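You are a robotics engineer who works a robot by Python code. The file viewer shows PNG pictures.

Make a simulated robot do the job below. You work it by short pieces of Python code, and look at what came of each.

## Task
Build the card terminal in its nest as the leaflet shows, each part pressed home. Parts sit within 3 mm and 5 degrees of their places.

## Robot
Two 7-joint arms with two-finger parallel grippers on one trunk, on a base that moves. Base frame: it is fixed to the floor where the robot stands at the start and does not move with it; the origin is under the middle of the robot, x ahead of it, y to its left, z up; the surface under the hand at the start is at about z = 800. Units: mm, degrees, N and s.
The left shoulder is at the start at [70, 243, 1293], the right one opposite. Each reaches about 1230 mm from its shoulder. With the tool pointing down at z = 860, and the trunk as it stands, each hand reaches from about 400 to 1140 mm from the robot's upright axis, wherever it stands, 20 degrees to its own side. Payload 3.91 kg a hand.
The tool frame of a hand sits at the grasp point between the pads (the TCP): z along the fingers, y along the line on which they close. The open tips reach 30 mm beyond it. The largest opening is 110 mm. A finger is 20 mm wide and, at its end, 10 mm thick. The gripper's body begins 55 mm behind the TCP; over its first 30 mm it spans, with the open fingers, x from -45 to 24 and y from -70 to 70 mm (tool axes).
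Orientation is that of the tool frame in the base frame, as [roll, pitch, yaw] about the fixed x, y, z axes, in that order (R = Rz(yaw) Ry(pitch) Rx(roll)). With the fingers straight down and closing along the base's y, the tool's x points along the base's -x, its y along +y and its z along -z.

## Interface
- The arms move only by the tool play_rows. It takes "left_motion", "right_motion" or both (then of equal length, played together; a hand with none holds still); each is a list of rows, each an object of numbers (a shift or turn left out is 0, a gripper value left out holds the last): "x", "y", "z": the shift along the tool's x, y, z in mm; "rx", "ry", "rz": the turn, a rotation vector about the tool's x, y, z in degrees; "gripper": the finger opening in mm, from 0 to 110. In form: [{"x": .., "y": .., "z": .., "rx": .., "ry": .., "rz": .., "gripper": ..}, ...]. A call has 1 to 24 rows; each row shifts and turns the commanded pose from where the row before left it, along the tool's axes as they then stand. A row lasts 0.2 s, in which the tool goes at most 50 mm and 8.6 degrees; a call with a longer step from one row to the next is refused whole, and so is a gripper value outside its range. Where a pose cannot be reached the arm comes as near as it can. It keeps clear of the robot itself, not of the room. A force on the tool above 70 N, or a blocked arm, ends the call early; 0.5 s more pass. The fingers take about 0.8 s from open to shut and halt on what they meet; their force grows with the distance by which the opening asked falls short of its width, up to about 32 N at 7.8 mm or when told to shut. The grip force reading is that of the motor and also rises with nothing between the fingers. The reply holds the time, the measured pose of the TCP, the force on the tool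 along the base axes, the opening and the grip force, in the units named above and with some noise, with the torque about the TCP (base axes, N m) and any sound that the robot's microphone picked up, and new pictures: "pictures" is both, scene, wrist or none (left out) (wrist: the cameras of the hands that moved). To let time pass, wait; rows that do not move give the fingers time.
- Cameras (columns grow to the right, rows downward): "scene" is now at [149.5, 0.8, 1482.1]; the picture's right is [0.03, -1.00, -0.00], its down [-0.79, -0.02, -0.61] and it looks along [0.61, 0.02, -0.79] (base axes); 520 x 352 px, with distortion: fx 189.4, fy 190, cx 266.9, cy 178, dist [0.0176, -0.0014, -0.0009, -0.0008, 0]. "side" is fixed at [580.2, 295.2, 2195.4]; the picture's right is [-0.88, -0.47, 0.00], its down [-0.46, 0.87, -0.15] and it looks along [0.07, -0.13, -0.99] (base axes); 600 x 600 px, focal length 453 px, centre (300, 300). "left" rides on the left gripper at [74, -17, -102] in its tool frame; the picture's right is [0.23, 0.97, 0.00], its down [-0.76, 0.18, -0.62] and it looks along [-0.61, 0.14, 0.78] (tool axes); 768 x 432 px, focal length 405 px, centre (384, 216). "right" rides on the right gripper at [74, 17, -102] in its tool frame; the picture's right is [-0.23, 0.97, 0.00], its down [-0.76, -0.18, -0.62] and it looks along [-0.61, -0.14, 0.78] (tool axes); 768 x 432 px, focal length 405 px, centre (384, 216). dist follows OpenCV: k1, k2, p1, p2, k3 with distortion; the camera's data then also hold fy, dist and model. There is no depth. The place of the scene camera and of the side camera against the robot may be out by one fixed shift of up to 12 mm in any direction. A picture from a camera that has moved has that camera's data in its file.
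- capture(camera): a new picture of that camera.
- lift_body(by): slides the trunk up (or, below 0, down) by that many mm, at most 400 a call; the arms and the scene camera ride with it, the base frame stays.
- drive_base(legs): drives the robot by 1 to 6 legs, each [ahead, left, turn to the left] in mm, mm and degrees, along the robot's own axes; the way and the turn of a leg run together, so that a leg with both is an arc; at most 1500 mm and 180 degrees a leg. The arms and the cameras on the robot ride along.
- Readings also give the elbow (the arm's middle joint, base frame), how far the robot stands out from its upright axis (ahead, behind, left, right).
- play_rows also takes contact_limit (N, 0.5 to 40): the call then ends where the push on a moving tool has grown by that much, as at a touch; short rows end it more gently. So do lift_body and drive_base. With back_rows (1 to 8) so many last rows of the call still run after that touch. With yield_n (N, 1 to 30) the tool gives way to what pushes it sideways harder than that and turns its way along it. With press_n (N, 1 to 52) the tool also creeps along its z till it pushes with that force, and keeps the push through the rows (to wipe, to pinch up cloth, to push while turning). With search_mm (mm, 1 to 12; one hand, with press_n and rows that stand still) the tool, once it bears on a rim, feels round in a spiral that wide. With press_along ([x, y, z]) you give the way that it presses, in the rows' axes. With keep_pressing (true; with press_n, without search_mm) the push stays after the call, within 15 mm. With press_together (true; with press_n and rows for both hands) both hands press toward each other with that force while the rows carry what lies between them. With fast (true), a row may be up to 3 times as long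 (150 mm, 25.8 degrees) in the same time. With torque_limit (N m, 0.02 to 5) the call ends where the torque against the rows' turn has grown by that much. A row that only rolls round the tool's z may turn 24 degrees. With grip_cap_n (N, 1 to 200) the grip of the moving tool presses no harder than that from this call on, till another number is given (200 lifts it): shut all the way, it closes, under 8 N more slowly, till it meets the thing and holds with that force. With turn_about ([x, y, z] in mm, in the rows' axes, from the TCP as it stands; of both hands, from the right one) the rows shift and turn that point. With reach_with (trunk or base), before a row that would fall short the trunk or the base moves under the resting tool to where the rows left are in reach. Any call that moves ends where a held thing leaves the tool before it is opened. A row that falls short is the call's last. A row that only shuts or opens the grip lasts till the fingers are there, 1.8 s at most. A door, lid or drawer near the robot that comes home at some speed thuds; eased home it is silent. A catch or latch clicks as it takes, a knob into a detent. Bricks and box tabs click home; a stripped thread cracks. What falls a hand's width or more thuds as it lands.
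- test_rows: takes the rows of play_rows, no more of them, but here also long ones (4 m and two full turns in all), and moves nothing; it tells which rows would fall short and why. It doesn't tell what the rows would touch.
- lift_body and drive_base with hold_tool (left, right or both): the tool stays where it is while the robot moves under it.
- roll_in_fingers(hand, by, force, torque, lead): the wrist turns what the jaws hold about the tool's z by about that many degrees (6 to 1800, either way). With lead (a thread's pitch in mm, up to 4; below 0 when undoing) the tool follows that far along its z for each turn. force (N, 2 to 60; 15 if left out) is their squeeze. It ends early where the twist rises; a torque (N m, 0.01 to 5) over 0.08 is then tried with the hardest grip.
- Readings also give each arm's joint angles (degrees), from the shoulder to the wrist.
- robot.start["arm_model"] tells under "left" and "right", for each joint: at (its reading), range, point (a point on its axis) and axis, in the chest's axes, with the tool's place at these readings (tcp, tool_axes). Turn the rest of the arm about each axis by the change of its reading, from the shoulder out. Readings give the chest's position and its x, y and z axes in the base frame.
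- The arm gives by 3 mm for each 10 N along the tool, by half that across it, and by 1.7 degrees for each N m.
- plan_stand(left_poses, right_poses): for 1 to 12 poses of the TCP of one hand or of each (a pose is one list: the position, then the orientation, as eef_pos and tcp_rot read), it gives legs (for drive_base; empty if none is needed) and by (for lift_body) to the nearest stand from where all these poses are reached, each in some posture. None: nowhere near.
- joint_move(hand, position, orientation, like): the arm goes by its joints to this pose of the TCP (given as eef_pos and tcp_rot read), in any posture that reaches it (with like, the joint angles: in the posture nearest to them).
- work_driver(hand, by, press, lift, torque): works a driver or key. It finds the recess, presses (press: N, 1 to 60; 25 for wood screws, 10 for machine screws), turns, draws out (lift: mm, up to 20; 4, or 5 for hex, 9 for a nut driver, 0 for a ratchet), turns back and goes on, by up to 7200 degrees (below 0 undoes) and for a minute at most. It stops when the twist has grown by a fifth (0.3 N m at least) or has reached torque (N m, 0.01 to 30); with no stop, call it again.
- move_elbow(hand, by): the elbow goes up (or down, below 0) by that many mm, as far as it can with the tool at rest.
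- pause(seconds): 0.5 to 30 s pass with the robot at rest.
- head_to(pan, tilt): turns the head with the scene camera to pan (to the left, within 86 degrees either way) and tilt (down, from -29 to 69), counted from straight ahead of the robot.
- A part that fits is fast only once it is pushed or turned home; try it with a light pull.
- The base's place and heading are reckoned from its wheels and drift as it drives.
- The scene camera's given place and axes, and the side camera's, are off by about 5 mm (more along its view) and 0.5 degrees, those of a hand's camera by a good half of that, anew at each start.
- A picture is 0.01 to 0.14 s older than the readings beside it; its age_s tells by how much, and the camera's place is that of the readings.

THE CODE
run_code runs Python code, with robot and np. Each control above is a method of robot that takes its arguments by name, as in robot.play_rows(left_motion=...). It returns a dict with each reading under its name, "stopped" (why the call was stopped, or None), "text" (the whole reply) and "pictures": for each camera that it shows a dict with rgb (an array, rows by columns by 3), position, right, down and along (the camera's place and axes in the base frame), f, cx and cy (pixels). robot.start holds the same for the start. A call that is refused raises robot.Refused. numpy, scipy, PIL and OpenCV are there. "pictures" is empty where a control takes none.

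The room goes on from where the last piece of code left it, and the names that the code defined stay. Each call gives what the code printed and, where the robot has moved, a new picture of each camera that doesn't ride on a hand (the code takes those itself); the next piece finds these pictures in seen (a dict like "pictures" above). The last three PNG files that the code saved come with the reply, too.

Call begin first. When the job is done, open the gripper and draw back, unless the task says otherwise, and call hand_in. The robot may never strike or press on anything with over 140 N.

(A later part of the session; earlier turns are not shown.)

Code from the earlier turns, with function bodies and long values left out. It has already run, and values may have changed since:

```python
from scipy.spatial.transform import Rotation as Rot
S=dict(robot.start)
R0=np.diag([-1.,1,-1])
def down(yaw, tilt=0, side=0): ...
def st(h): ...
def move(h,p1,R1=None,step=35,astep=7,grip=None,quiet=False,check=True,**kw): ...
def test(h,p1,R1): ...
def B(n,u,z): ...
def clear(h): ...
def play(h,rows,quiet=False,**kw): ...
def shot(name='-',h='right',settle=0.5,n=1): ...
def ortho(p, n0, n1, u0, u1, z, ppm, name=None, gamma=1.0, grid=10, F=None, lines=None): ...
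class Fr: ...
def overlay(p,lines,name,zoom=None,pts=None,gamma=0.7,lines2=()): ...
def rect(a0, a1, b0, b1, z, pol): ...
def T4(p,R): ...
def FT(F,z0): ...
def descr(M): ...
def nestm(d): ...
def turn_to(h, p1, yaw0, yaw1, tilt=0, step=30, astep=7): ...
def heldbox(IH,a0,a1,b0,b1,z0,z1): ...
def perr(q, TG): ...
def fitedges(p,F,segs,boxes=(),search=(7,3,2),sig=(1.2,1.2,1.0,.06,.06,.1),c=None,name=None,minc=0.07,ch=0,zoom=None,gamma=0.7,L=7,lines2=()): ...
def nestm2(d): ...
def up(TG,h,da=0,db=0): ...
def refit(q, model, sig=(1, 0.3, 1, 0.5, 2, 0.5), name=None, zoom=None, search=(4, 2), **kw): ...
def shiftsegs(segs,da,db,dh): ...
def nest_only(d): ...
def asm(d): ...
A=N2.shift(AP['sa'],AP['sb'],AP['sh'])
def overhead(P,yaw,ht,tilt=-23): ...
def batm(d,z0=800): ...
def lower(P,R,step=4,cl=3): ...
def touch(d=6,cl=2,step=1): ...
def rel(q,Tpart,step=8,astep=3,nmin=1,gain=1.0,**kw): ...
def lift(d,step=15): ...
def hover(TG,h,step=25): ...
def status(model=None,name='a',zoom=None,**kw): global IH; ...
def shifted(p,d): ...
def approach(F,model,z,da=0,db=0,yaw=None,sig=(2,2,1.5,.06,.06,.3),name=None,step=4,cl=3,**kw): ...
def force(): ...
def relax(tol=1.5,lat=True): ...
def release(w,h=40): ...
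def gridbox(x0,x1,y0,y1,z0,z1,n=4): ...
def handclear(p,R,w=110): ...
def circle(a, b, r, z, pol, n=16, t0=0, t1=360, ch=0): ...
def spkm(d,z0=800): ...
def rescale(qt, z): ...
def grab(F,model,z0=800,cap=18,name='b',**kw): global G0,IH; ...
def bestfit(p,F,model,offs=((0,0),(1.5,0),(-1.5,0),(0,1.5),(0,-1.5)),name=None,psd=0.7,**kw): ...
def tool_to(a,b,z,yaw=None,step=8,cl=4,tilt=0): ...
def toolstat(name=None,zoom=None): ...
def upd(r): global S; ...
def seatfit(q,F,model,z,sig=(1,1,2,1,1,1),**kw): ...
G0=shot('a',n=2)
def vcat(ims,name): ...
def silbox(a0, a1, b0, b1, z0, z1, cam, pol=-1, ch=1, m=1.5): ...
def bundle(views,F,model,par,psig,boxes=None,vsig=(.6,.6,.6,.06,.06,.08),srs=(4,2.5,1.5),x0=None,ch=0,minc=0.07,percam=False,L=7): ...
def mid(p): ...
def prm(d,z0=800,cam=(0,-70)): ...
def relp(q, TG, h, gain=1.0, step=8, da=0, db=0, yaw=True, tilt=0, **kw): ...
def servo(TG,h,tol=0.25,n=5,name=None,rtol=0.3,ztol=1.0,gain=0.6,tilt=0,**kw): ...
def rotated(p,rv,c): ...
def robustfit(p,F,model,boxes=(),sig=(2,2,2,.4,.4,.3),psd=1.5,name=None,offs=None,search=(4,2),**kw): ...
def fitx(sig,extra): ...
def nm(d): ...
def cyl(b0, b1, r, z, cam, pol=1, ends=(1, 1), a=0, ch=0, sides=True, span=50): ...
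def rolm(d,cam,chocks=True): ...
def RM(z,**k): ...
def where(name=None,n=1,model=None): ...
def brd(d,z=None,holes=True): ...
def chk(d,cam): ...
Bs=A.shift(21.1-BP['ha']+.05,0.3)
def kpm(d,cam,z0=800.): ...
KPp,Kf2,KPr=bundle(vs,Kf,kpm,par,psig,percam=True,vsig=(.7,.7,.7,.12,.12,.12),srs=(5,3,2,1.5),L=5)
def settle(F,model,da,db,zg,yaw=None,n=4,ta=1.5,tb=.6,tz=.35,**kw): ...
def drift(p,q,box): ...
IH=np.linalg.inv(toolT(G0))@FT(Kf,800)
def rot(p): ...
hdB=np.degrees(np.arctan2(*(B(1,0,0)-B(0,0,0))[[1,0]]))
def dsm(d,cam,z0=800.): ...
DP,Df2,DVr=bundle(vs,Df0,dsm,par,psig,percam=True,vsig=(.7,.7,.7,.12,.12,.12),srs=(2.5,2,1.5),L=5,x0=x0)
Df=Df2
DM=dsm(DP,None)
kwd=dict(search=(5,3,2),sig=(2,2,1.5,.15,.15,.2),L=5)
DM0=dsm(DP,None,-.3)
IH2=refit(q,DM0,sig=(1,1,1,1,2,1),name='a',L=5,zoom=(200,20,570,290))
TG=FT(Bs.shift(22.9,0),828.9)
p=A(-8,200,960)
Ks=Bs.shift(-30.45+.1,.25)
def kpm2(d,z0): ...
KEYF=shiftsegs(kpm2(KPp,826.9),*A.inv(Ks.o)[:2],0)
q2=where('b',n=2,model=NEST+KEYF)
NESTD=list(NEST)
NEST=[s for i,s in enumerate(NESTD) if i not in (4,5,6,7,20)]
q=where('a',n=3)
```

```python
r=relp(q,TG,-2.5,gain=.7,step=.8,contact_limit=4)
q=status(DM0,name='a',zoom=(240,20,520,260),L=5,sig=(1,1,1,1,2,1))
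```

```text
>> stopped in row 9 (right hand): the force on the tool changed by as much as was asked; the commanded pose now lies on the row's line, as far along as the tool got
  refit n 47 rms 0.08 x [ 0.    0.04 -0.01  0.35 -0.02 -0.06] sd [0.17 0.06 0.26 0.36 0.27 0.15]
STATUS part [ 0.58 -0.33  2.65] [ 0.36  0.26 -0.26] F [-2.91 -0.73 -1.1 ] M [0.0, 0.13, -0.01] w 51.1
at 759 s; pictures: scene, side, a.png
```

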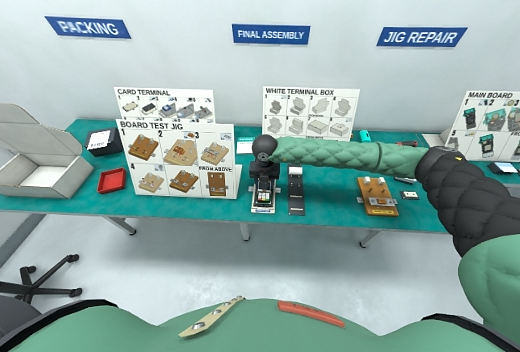

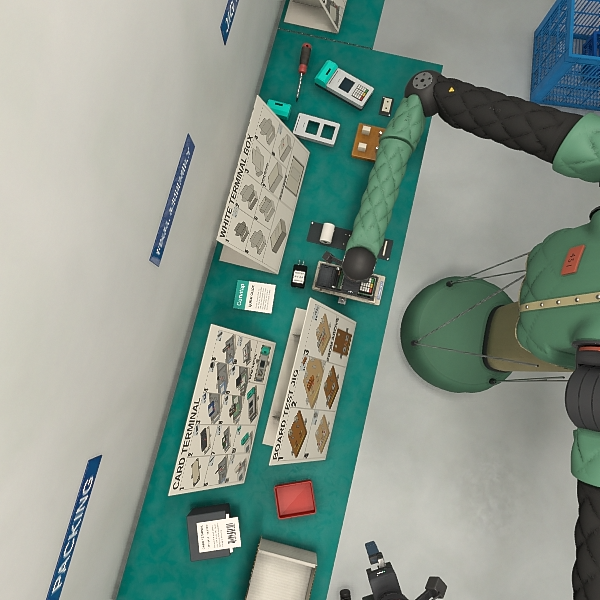

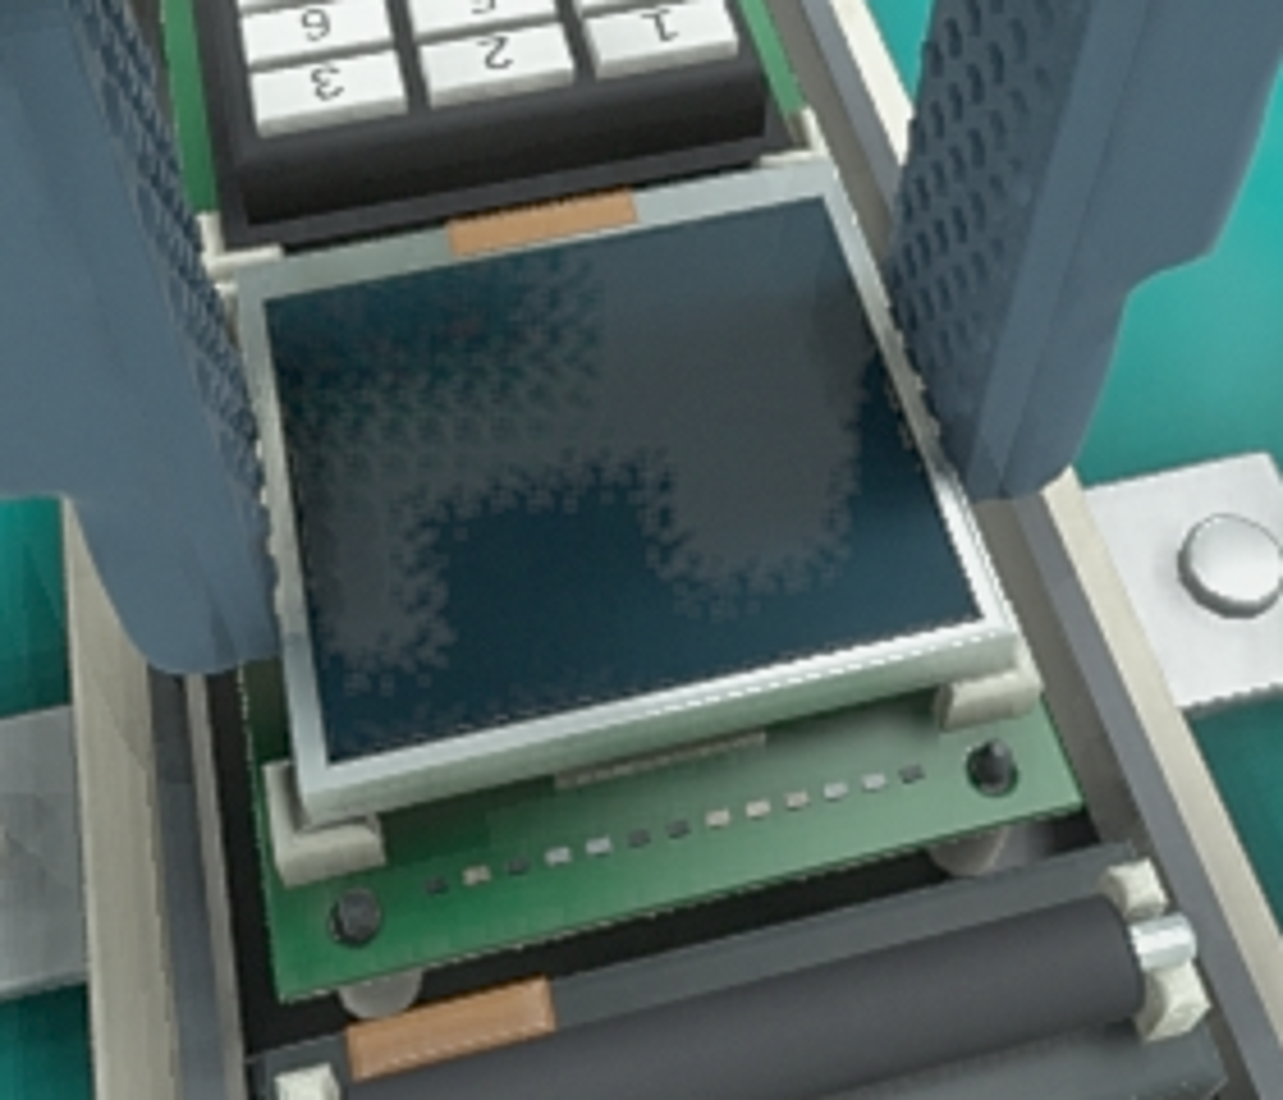

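```python
r=relp(q,TG,2.6,gain=1.0,step=1); print(force())
q=where(); print(perr(q,TG))
r=relp(q,TG,-2.5,gain=.6,step=.7,contact_limit=5)
q=status(DM0,name='a',zoom=(240,20,520,260),L=5,sig=(1,1,1,1,2,1))
```

```text
[ 0.3 -0.2  0. ]
(array([-0.51, -0.09,  2.23]), array([ 0.31, -0.2 ,  0.25]))
  ** t=762.5 heard: snap
  >> heard: snap | stopped in row 7 (right hand): the force on the tool changed by as much as was asked; the commanded pose now lies on the row's line, as far along as the tool got
  refit n 49 rms 0.10 x [-0.07  0.01 -0.12  0.03  0.2  -0.03] sd [0.16 0.06 0.25 0.34 0.25 0.15]
STATUS part [0.24 0.21 0.79] [0.46 0.07 0.1 ] F [ 1.26 -2.98  0.7 ] M [0.04, 0.02, -0.07] w 51.1
at 763 s; pictures: scene, side, a.png
```

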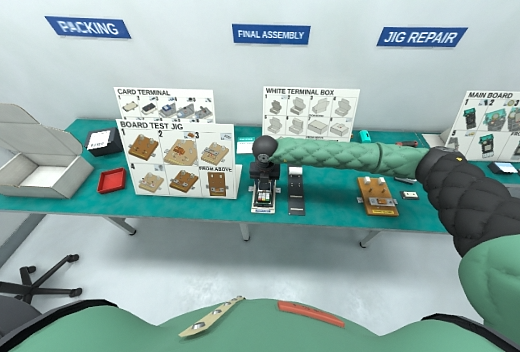

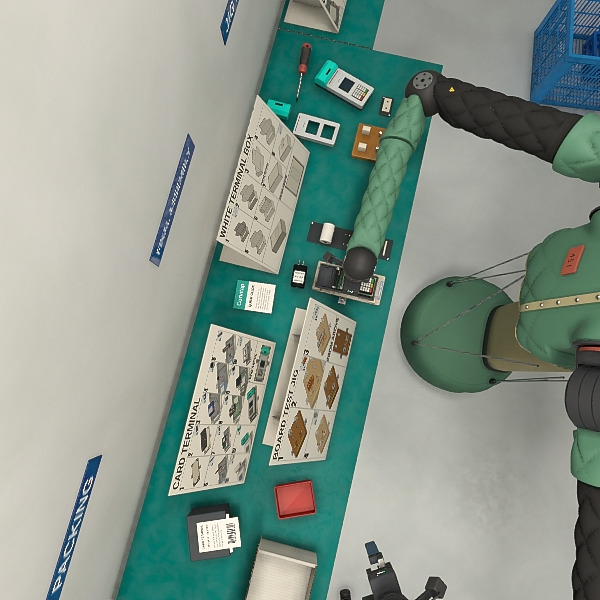

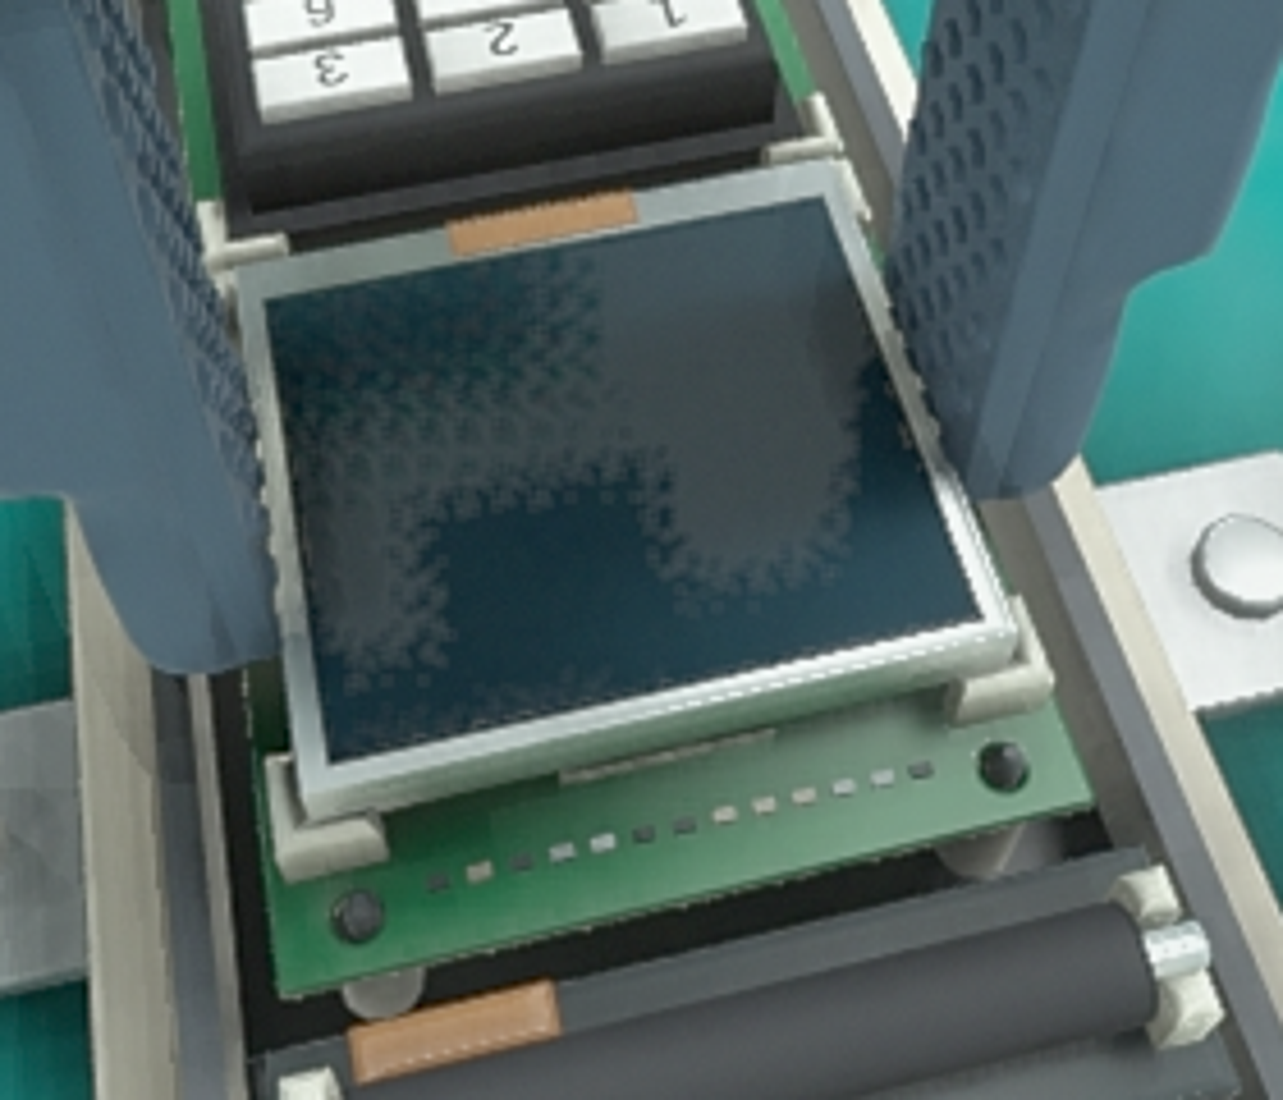

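```python
r=play('right',[dict(x=0)]*6,press_n=9)
q=status(DM0,name=None,L=5,sig=(1,1,1,1,2,1))
relax(tol=2); play('right',[dict(gripper=66)]); HB=[]
lift(12,4); lift(16,8); play('right',[dict(gripper=100)],quiet=True); TV=[shot('a',n=3)]
move('right',A(0,60,915),down(A.hd-180),step=20,quiet=True)
turn_to('right',A(0,60,915),A.hd-180,A.hd)
move('right',A(-30,0,880),down(A.hd),step=20,quiet=True); TV.append(shot('b',n=3))
move('right',A(45,0,880),down(A.hd),step=20,quiet=True); TV.append(shot('c',n=3))
```

```text
right t 764.5 pos [575.5, -23.0, 861.2] rot [-179.2, -0.4, 14.1] F [-0.5, 3.8, 7.9] M [0.01, 0.07, -0.07] w 51.1 gf 19.4 stop None
  refit n 48 rms 0.08 x [-0.04 -0.03  0.24 -0.51  0.07 -0.09] sd [0.16 0.06 0.25 0.34 0.25 0.15]
STATUS part [-0.43  0.14  0.38] [-0.06  0.11  0.05] F [-0.49 -3.83  7.8 ] M [0.0, 0.08, -0.07] w 51.1
relax [0.1 1.4 1.1] 2
right t 767.9 pos [576.5, -22.1, 859.5] rot [-179.3, -0.2, 14.1] F [-0.3, -0.1, 0.0] M [-0.04, -0.04, -0.03] w 66.2 gf 0.0 stop None
turn_to [558.5  234.25 914.7 ] [81.0, 34.3, -101.7, 118.2, -104.9, 79.0, -93.0]
at 782 s; pictures: scene, side, a.png, b.png, c.png
```

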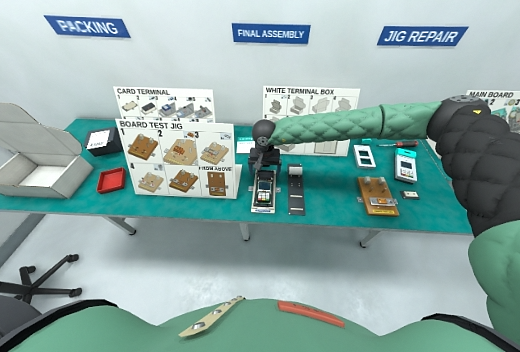

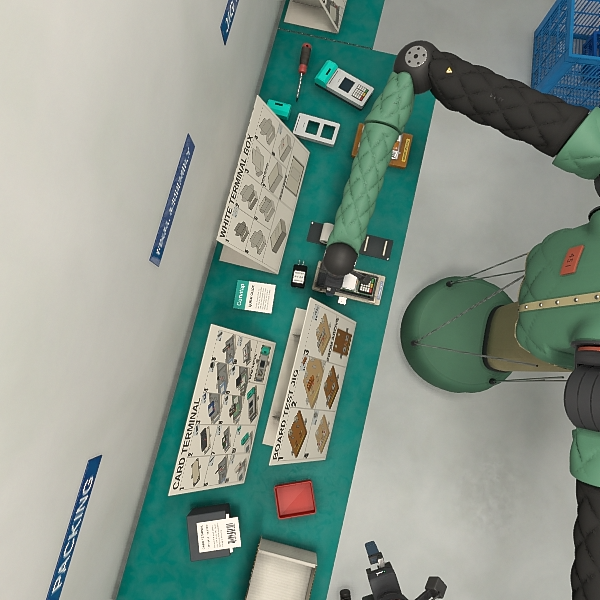

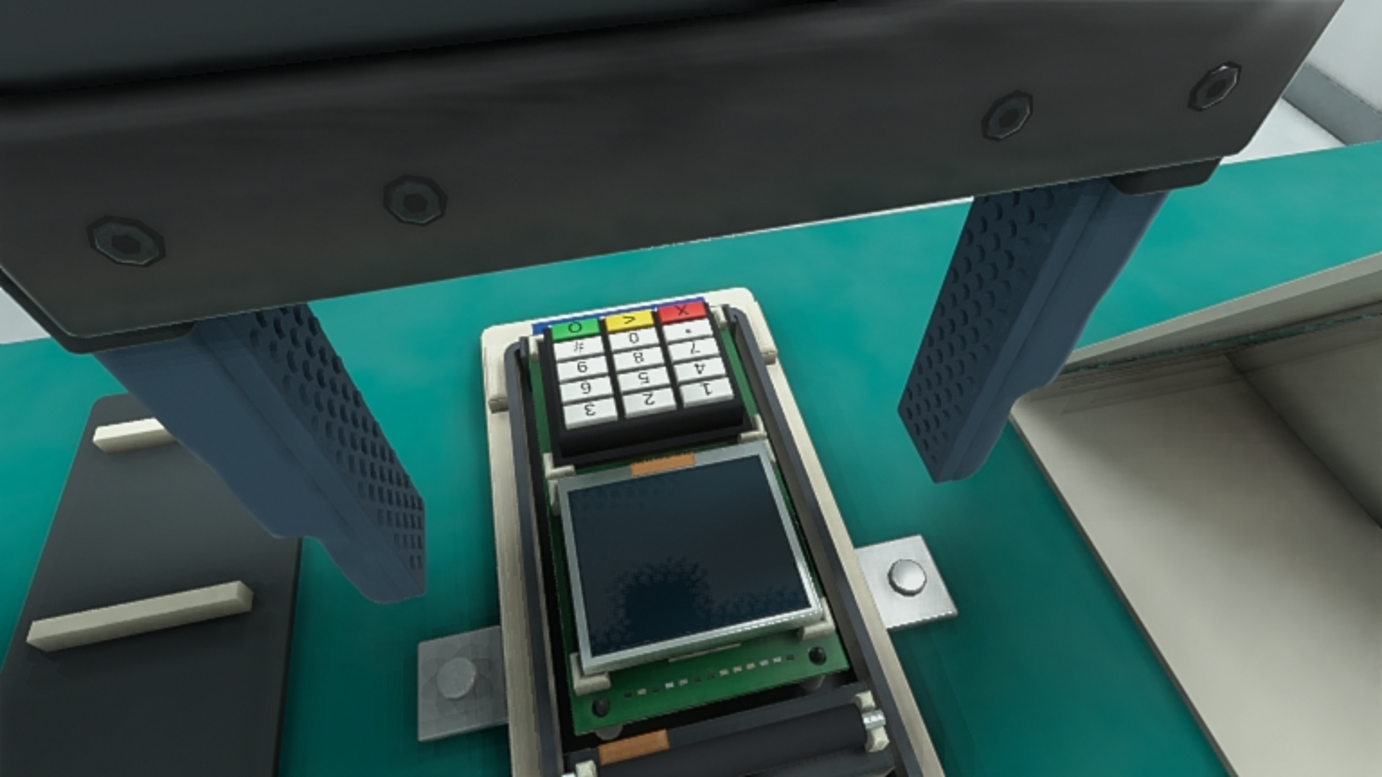

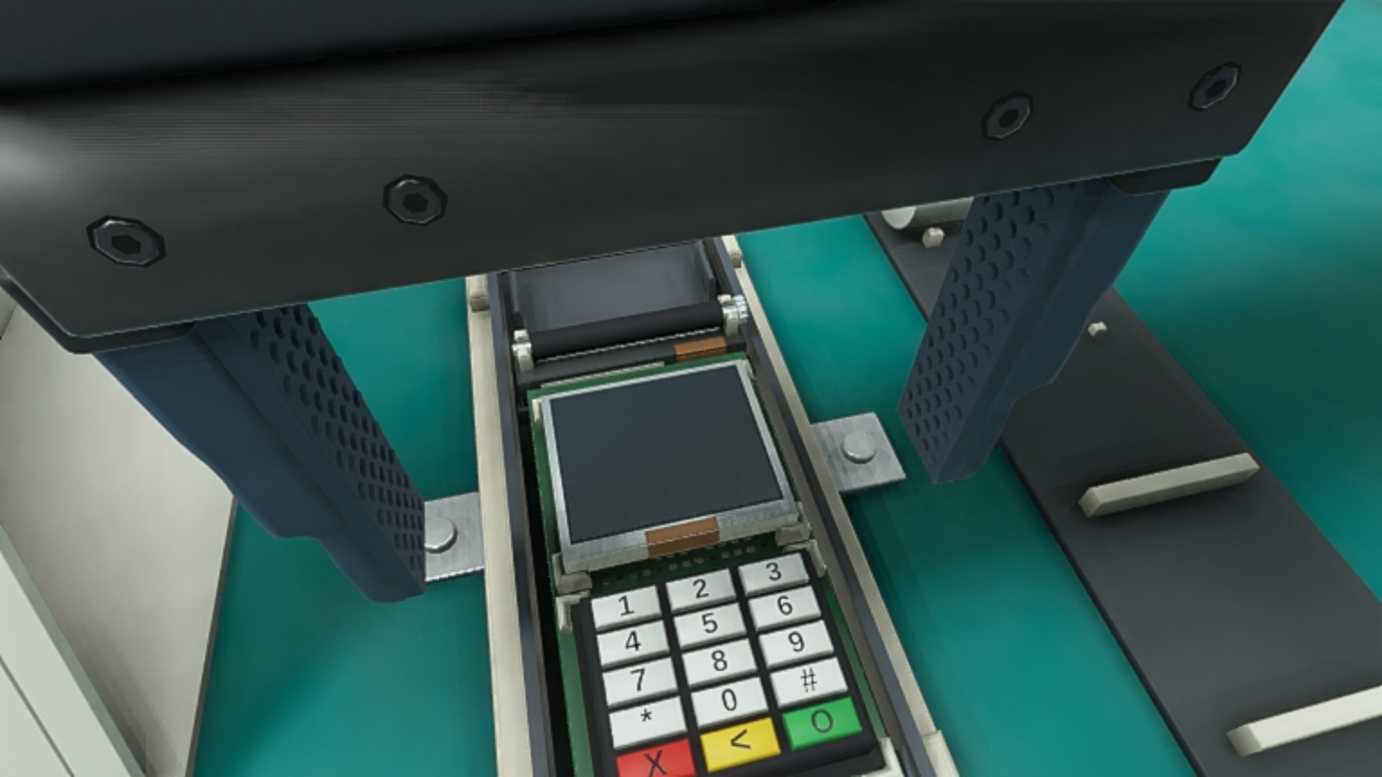

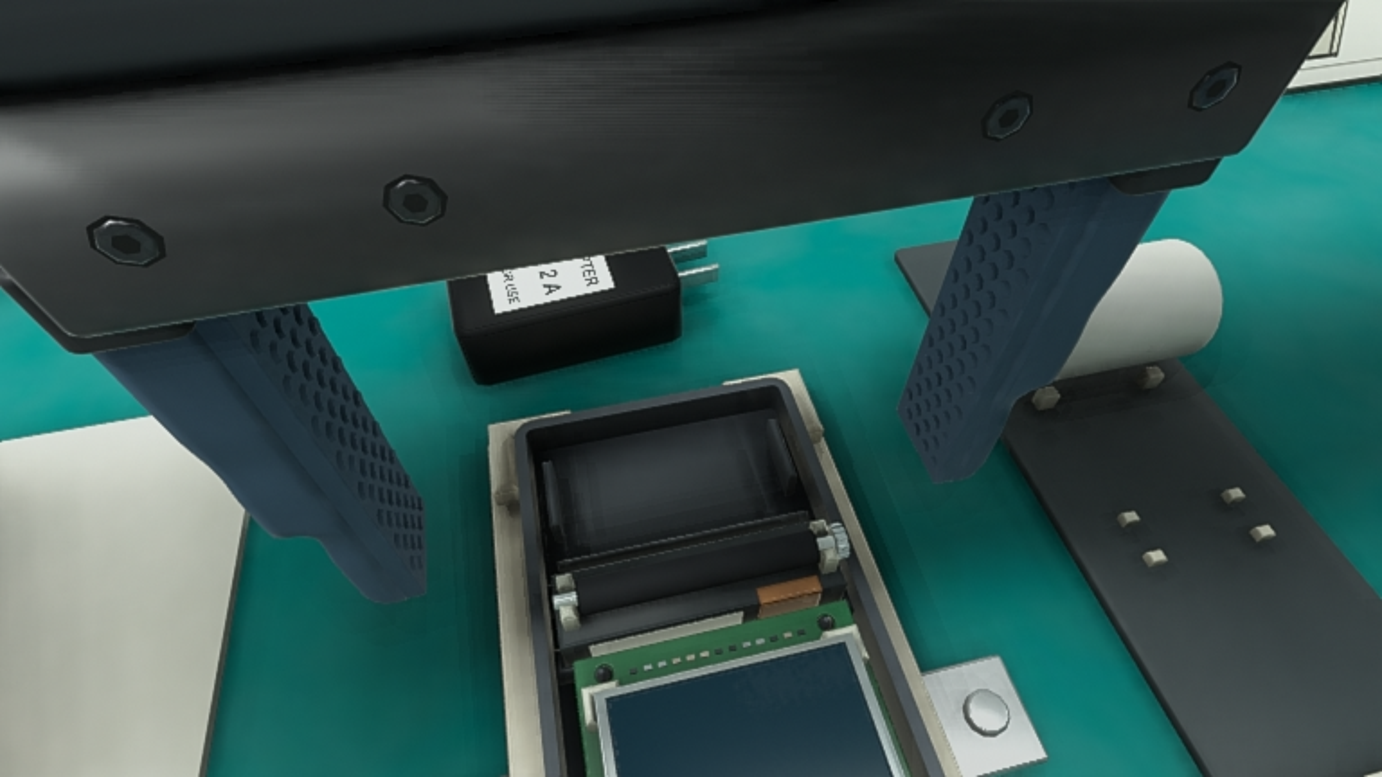

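```python
Tf=Fr(B(755,660,0)[:2],hdB-1)
for z in (900,835): print(handclear(Tf(-10,0,z),down(Tf.hd),100))
move('right',A(20,120,950),down(A.hd),step=30,quiet=True)
move('right',B(640,660,960),down(A.hd),step=35,quiet=True); clear('right')
print(test('right',Tf(-10,0,900),down(Tf.hd))['text'])
move('right',Tf(-30,5,915),down(Tf.hd),step=25,quiet=True); TS=[shot('a',n=3)]; clear('right'); print(S['right_joint angles'])
ortho(mid(TS[0]),-90,90,-70,70,818,6,'b',F=Tf)
```

```text
{'btj': 522, 'wtb': 43}
{'btj': 530, 'wtb': 14}
tcp [637.41 658.5  963.  ] wrist [ 637.74  658.51 1153.  ] elbow [ 233.65  934.77 1270.5 ] forearm axis dist {'lid': 1285, 'ear': 1214, 'ctl': 740, 'btj': 596, 'wtb': 285}
every row is in reach
every row is in reach
tcp [727.26 666.24 914.9 ] wrist [ 728.27  665.26 1104.89] elbow [ 304.37  899.24 1256.7 ] forearm axis dist {'lid': 1290, 'ear': 1217, 'ctl': 718, 'btj': 602, 'wtb': 191}
[83.2, 61.0, -101.1, 94.3, -95.0, 73.4, -145.2]
at 788 s; pictures: scene, side, a.png, b.png
```

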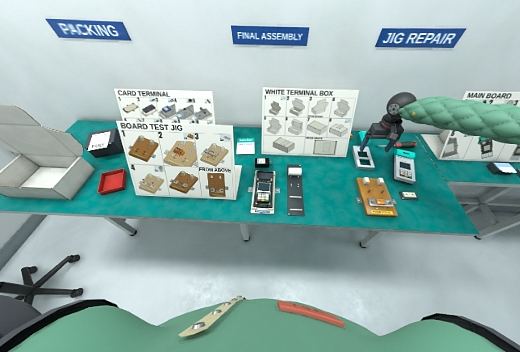

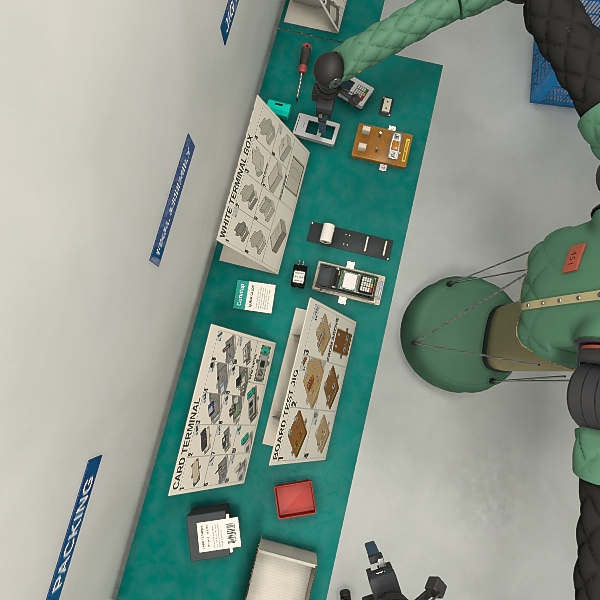

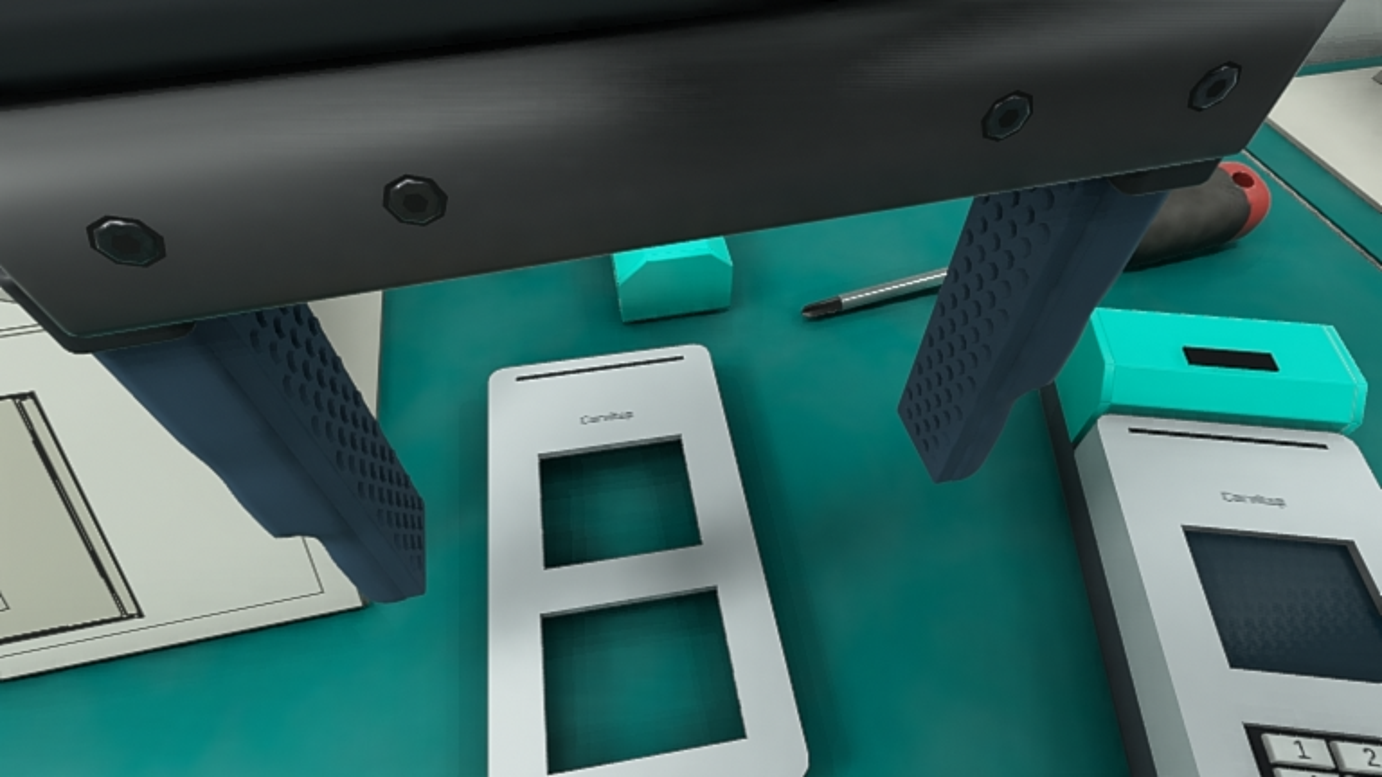

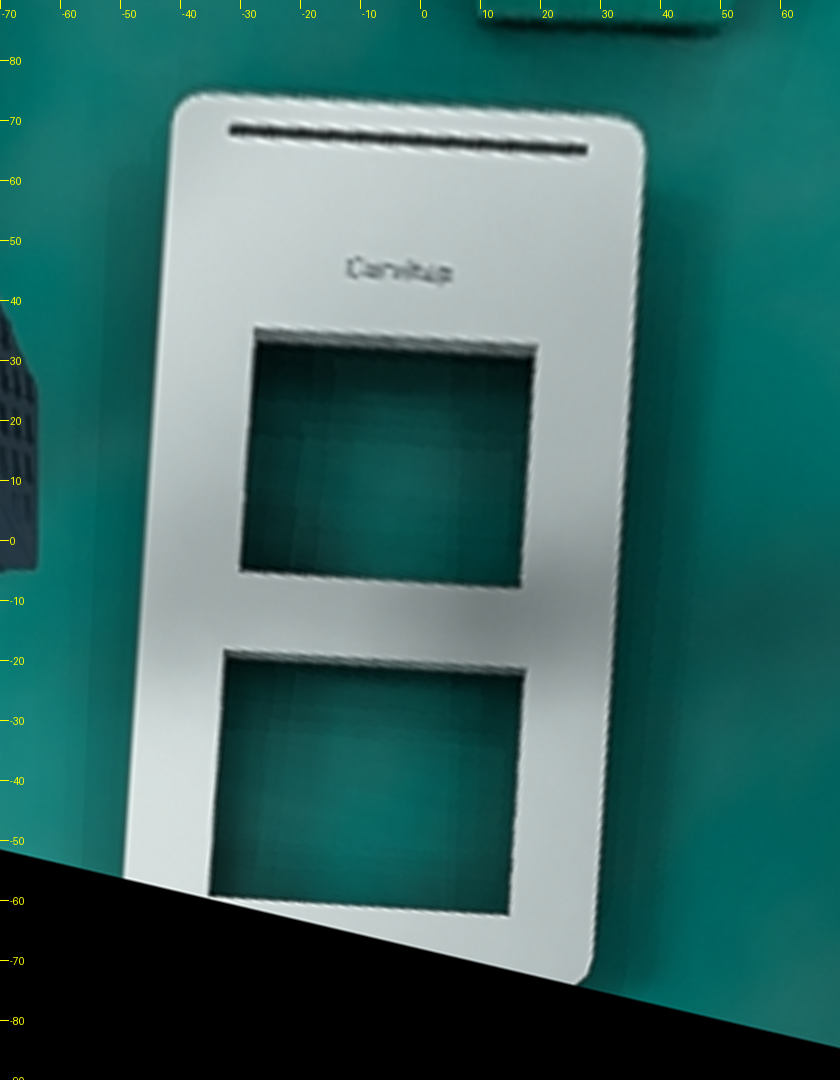

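```python
Tf=Tf.shift(-1.5,-6,-3.4)
move('right',Tf(-65,1,875),down(Tf.hd),step=20,quiet=True); TS.append(shot('a',n=3))
move('right',Tf(-25,55,890),down(Tf.hd),step=20,quiet=True); TS.append(shot(n=3))
p,R=overhead(Tf(-35,12,818),Tf.hd,200,tilt=-18); print(handclear(p,R,100),test('right',p,R)['text'],Tf.inv(p))
move('right',p,R,step=20,quiet=True); TS.append(shot('b',n=3))
p=Tf(70,45,925); print(handclear(p,down(Tf.hd),100),test('right',p,down(Tf.hd))['text'])
move('right',p,down(Tf.hd),step=20,quiet=True); TS.append(shot('c',n=3)); clear('right')
```

```text
every row is in reach
{'btj': 553, 'wtb': 33} every row is in reach [  3.86  29.   898.12]
every row is in reach
{'btj': 577, 'wtb': 47} every row is in reach
tcp [821.21 706.39 924.3 ] wrist [ 820.88  706.36 1114.3 ] elbow [ 353.54  862.03 1247.5 ] forearm axis dist {'lid': 1339, 'ear': 1266, 'ctl': 746, 'btj': 661, 'wtb': 154}
at 795 s; pictures: scene, side, a.png, b.png, c.png
```

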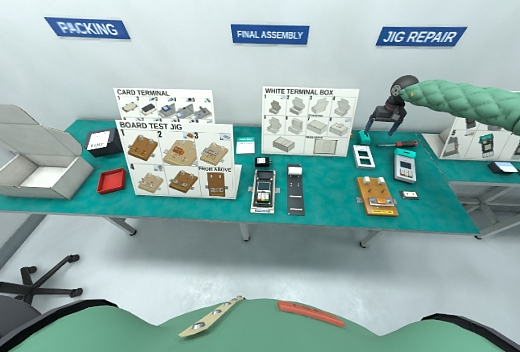

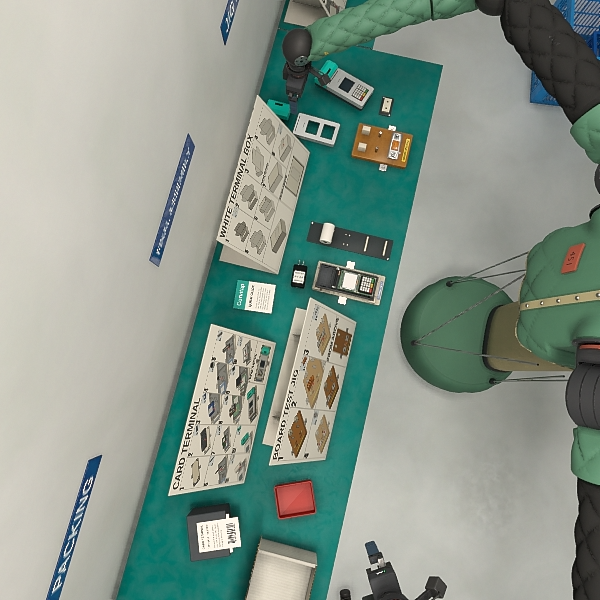

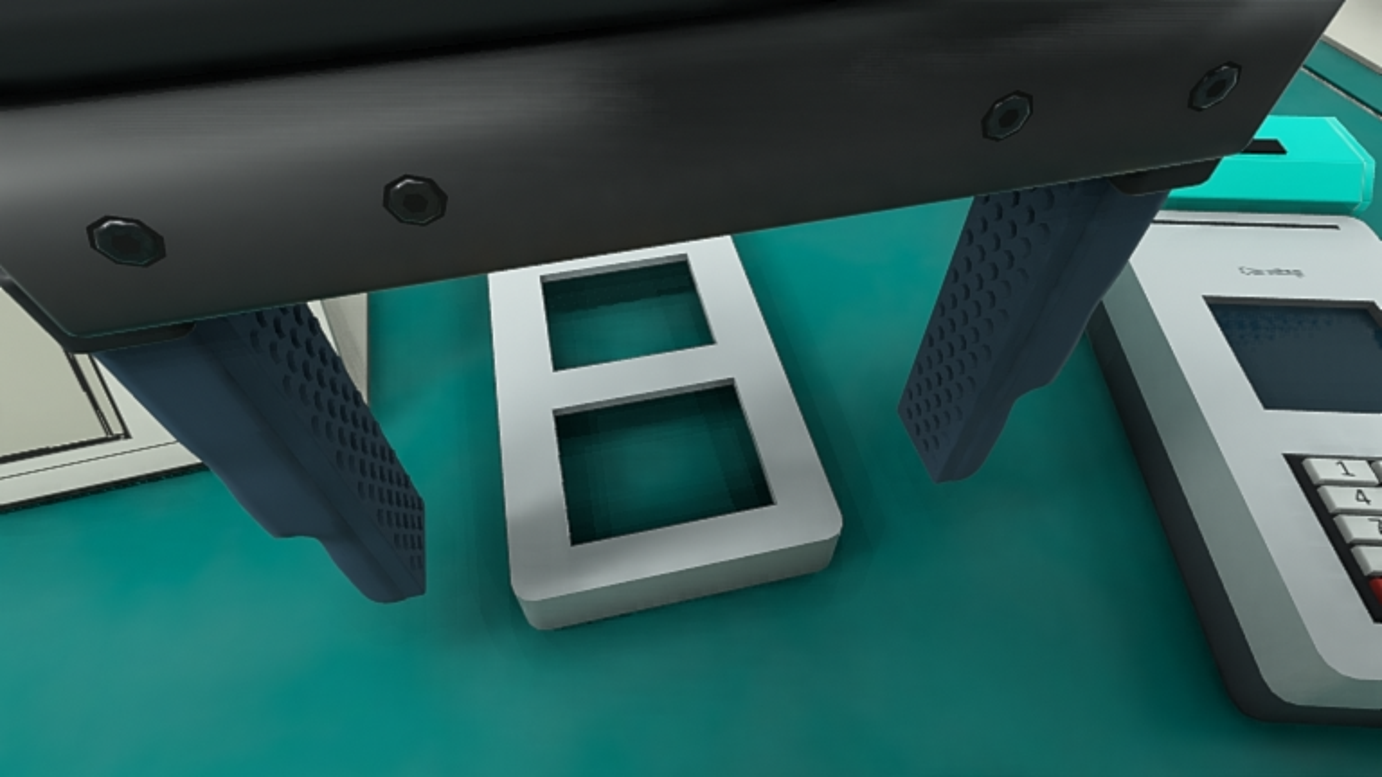

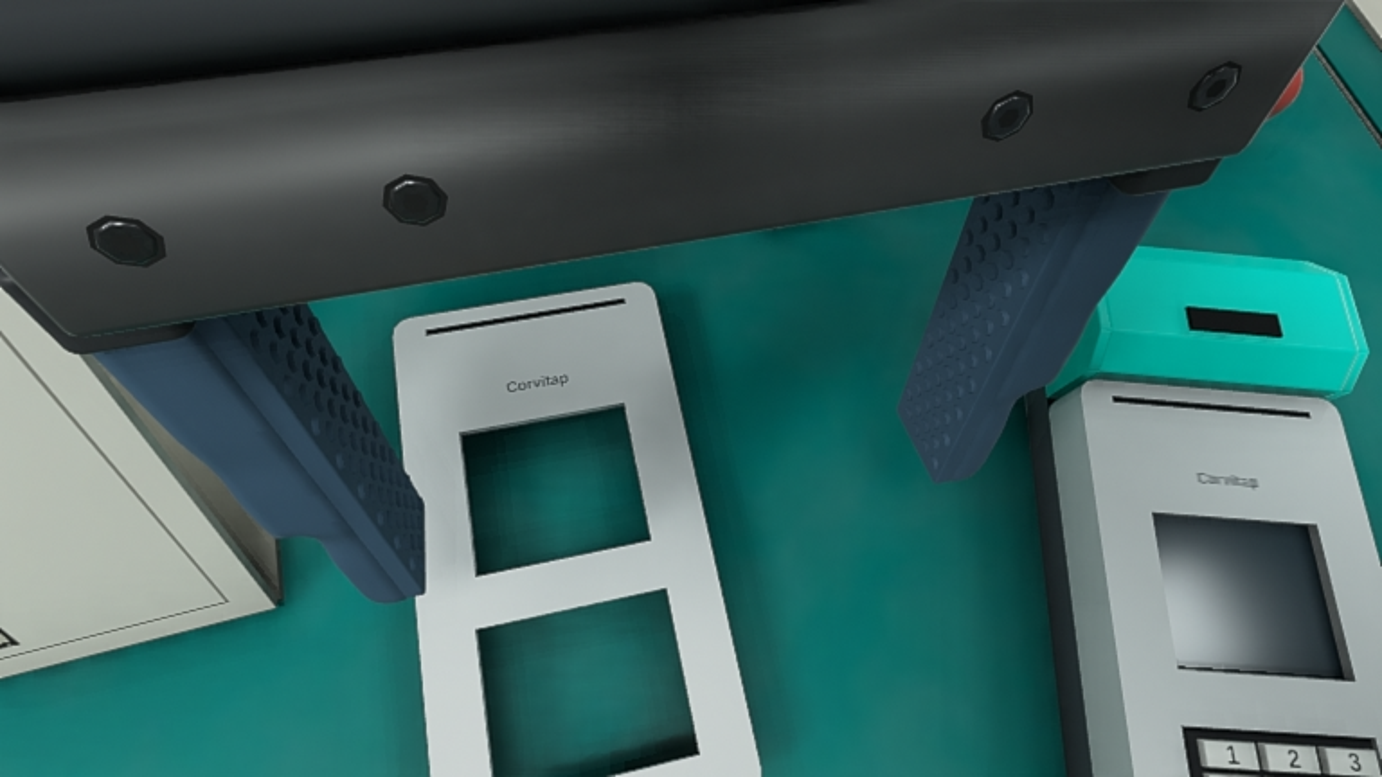

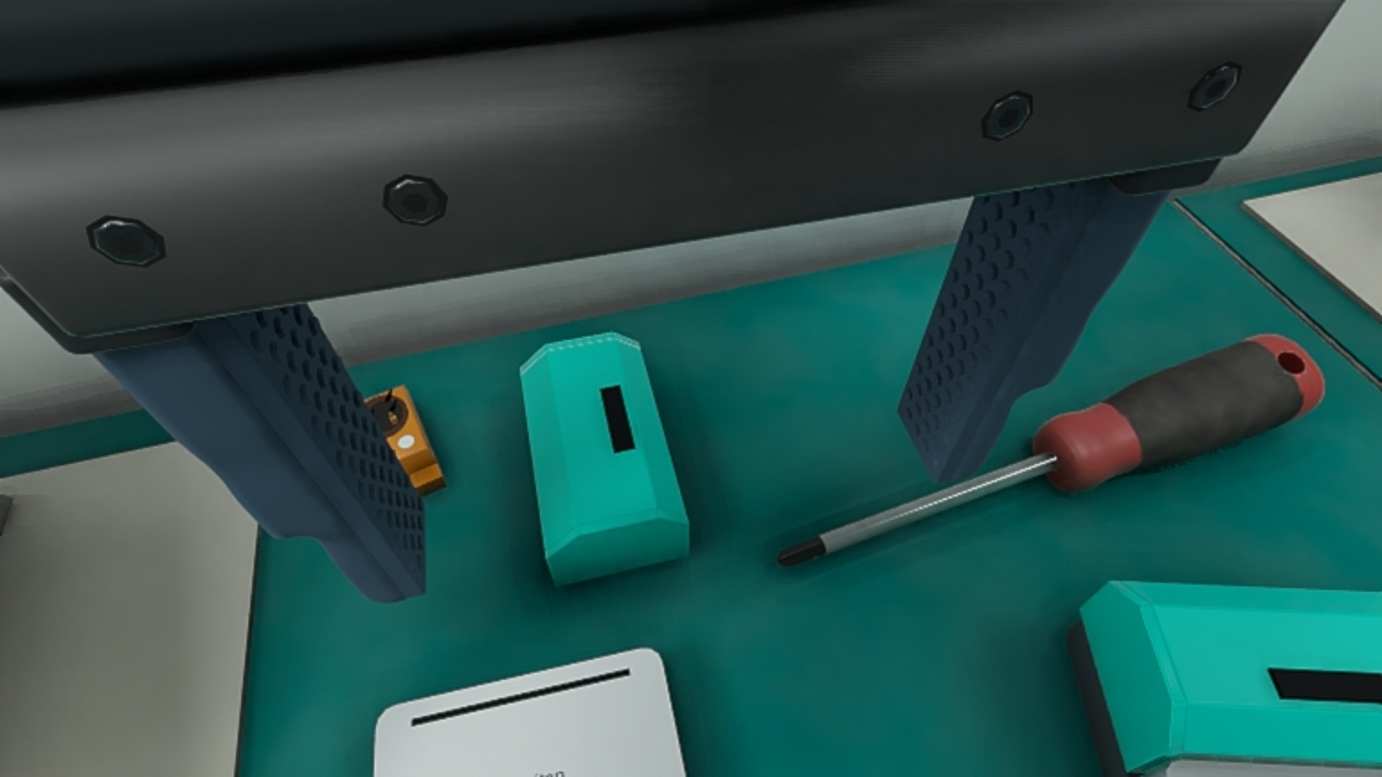

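```python
def tsm(d,cam,z0=800.,bottom=True):
    z=z0+d['h']; zb=z0+d['g']; a,b=cam[:2]; W,L=d['W'],d['L']; S_=[]
    zs=lambda vis: zb if vis else z
    S_+=[((-L+8,W,zs(b>W)),(L-8,W,zs(b>W)),1),((L,W-8,zs(a>L)),(L,-W+8,zs(a>L)),1),((L-8,-W,zs(b<-W)),(-L+8,-W,zs(b<-W)),1)]
    if a<-L-12:
        S_+=[((-L,-W+8,z),(-L,W-8,z),1)]
        if bottom: S_+=[((-L,-W+8,zb),(-L,W-8,zb),1)]
    else: S_+=[((-L,-W+8,zs(a<-L)),(-L,W-8,zs(a<-L)),1)]
    for a0,a1,w in((d['k0'],d['k1'],d['kw']),(d['d0'],d['d1'],d['dw'])):
        zt=lambda vis: z-d['t'] if vis else z
        m=3
        S_+=[((a0+m,w,zt(b<w)),(a1-m-2,w,zt(b<w)),-1),((a1,w-m,zt(a<a1)),(a1,-w+m,zt(a<a1)),-1),((a1-m-2,-w,zt(b>-w)),(a0+m,-w,zt(b>-w)),-1),((a0,-w+m,zt(a>a0)),(a0,w-m,zt(a>a0)),-1)]
    r=rect(d['s0'],d['s1'],-d['sw'],d['sw'],z+.05,-1); S_+=[r[1],r[3]]
    return S_
par=dict(h=19,g=2,W=38.8,L=73,k0=-59.5,k1=-19,kw=25,d0=-5,d1=35,dw=23.2,t=2.6,s0=66.5,s1=68.3,sw=29.5); psig={k:2. for k in par}; psig.update(W=.3,t=.5,sw=.1,_a=3,_b=3,g=1.5)
vs=[mid(p) for p in TS]; x0=[]
for p in vs:
    q=robustfit(p,Tf,tsm(par,Tf.inv(p['position'])),sig=(1.5,1.5,1,.15,.15,.2),psd=1,L=7)
    Rr=p['tR']@q['tR'].T; x0.append(np.r_[Rr@(p['position']-q['position']),np.degrees(Rot.from_matrix(Rr).as_rotvec())]); print(q['off'],q['all'])
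TP,Tf2,TSr=bundle(vs,Tf,tsm,par,psig,percam=True,vsig=(.7,.7,.7,.12,.12,.12),srs=(6,4,2.5,1.5),L=7); print(Tf.inv(Tf2.o),Tf2.hd)
for i,nm_ in ((1,'a'),(2,'b'),(3,'c')): overlay(TSr[i],[np.array([Tf2(*s[0]),Tf2(*s[1])]) for s in tsm(TP,Tf2.inv(TSr[i]['position']))],nm_)
```

```text
[ 1.85 -0.12 -2.2 ] [79, 79, 76, 79, 77, 79, 79, 79, 76]
[-2.1  -2.02 -2.84] [46, 61, 45, 46, 61, 61, 61, 46, 61]
[ 2.1  -2.   -1.51] [47, 47, 31, 47, 47, 47, 32, 47, 31]
[ 1.56 -0.72 -1.87] [66, 66, 65, 66, 66, 66, 66, 66, 65]
[ 3.55  0.36 -0.26] [20, 9, 17, 19, 9, 10, 10, 17, 9]
{'h': '21.82±0.85', 'g': '2.00±1.50', 'W': '38.63±0.17', 'L': '72.32±0.77', 'k0': '-58.54±0.80', 'k1': '-17.93±0.75', 'kw': '24.59±0.12', 'd0': '-5.26±0.74', 'd1': '34.92±0.76', 'dw': '23.00±0.11', 't': '0.64±0.25', 's0': '65.71±0.77', 's1': '67.39±0.77', 'sw': '29.50±0.10', '_a': '-1.61±0.90', '_b': '-1.11±0.37', '_h': '-0.30±0.07'}
 view 0 102 rms 0.08 [-0.32 -0.55  0.56 -0.09 -0.02 -0.  ]
 view 1 72 rms 0.16 [ 0.77  0.18  0.43 -0.   -0.12 -0.02]
 view 2 73 rms 0.15 [ 0.04  0.97 -0.19  0.02  0.04  0.02]
 view 3 87 rms 0.12 [ 0.09 -0.07 -0.05 -0.03 -0.03  0.04]
 view 4 29 rms 0.06 [-0.68 -0.49 -0.39 -0.06  0.08 -0.  ]
[-1.61 -1.11  0.  ] 10.963800750184733
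at 795 s; pictures: a.png, b.png, c.png
```

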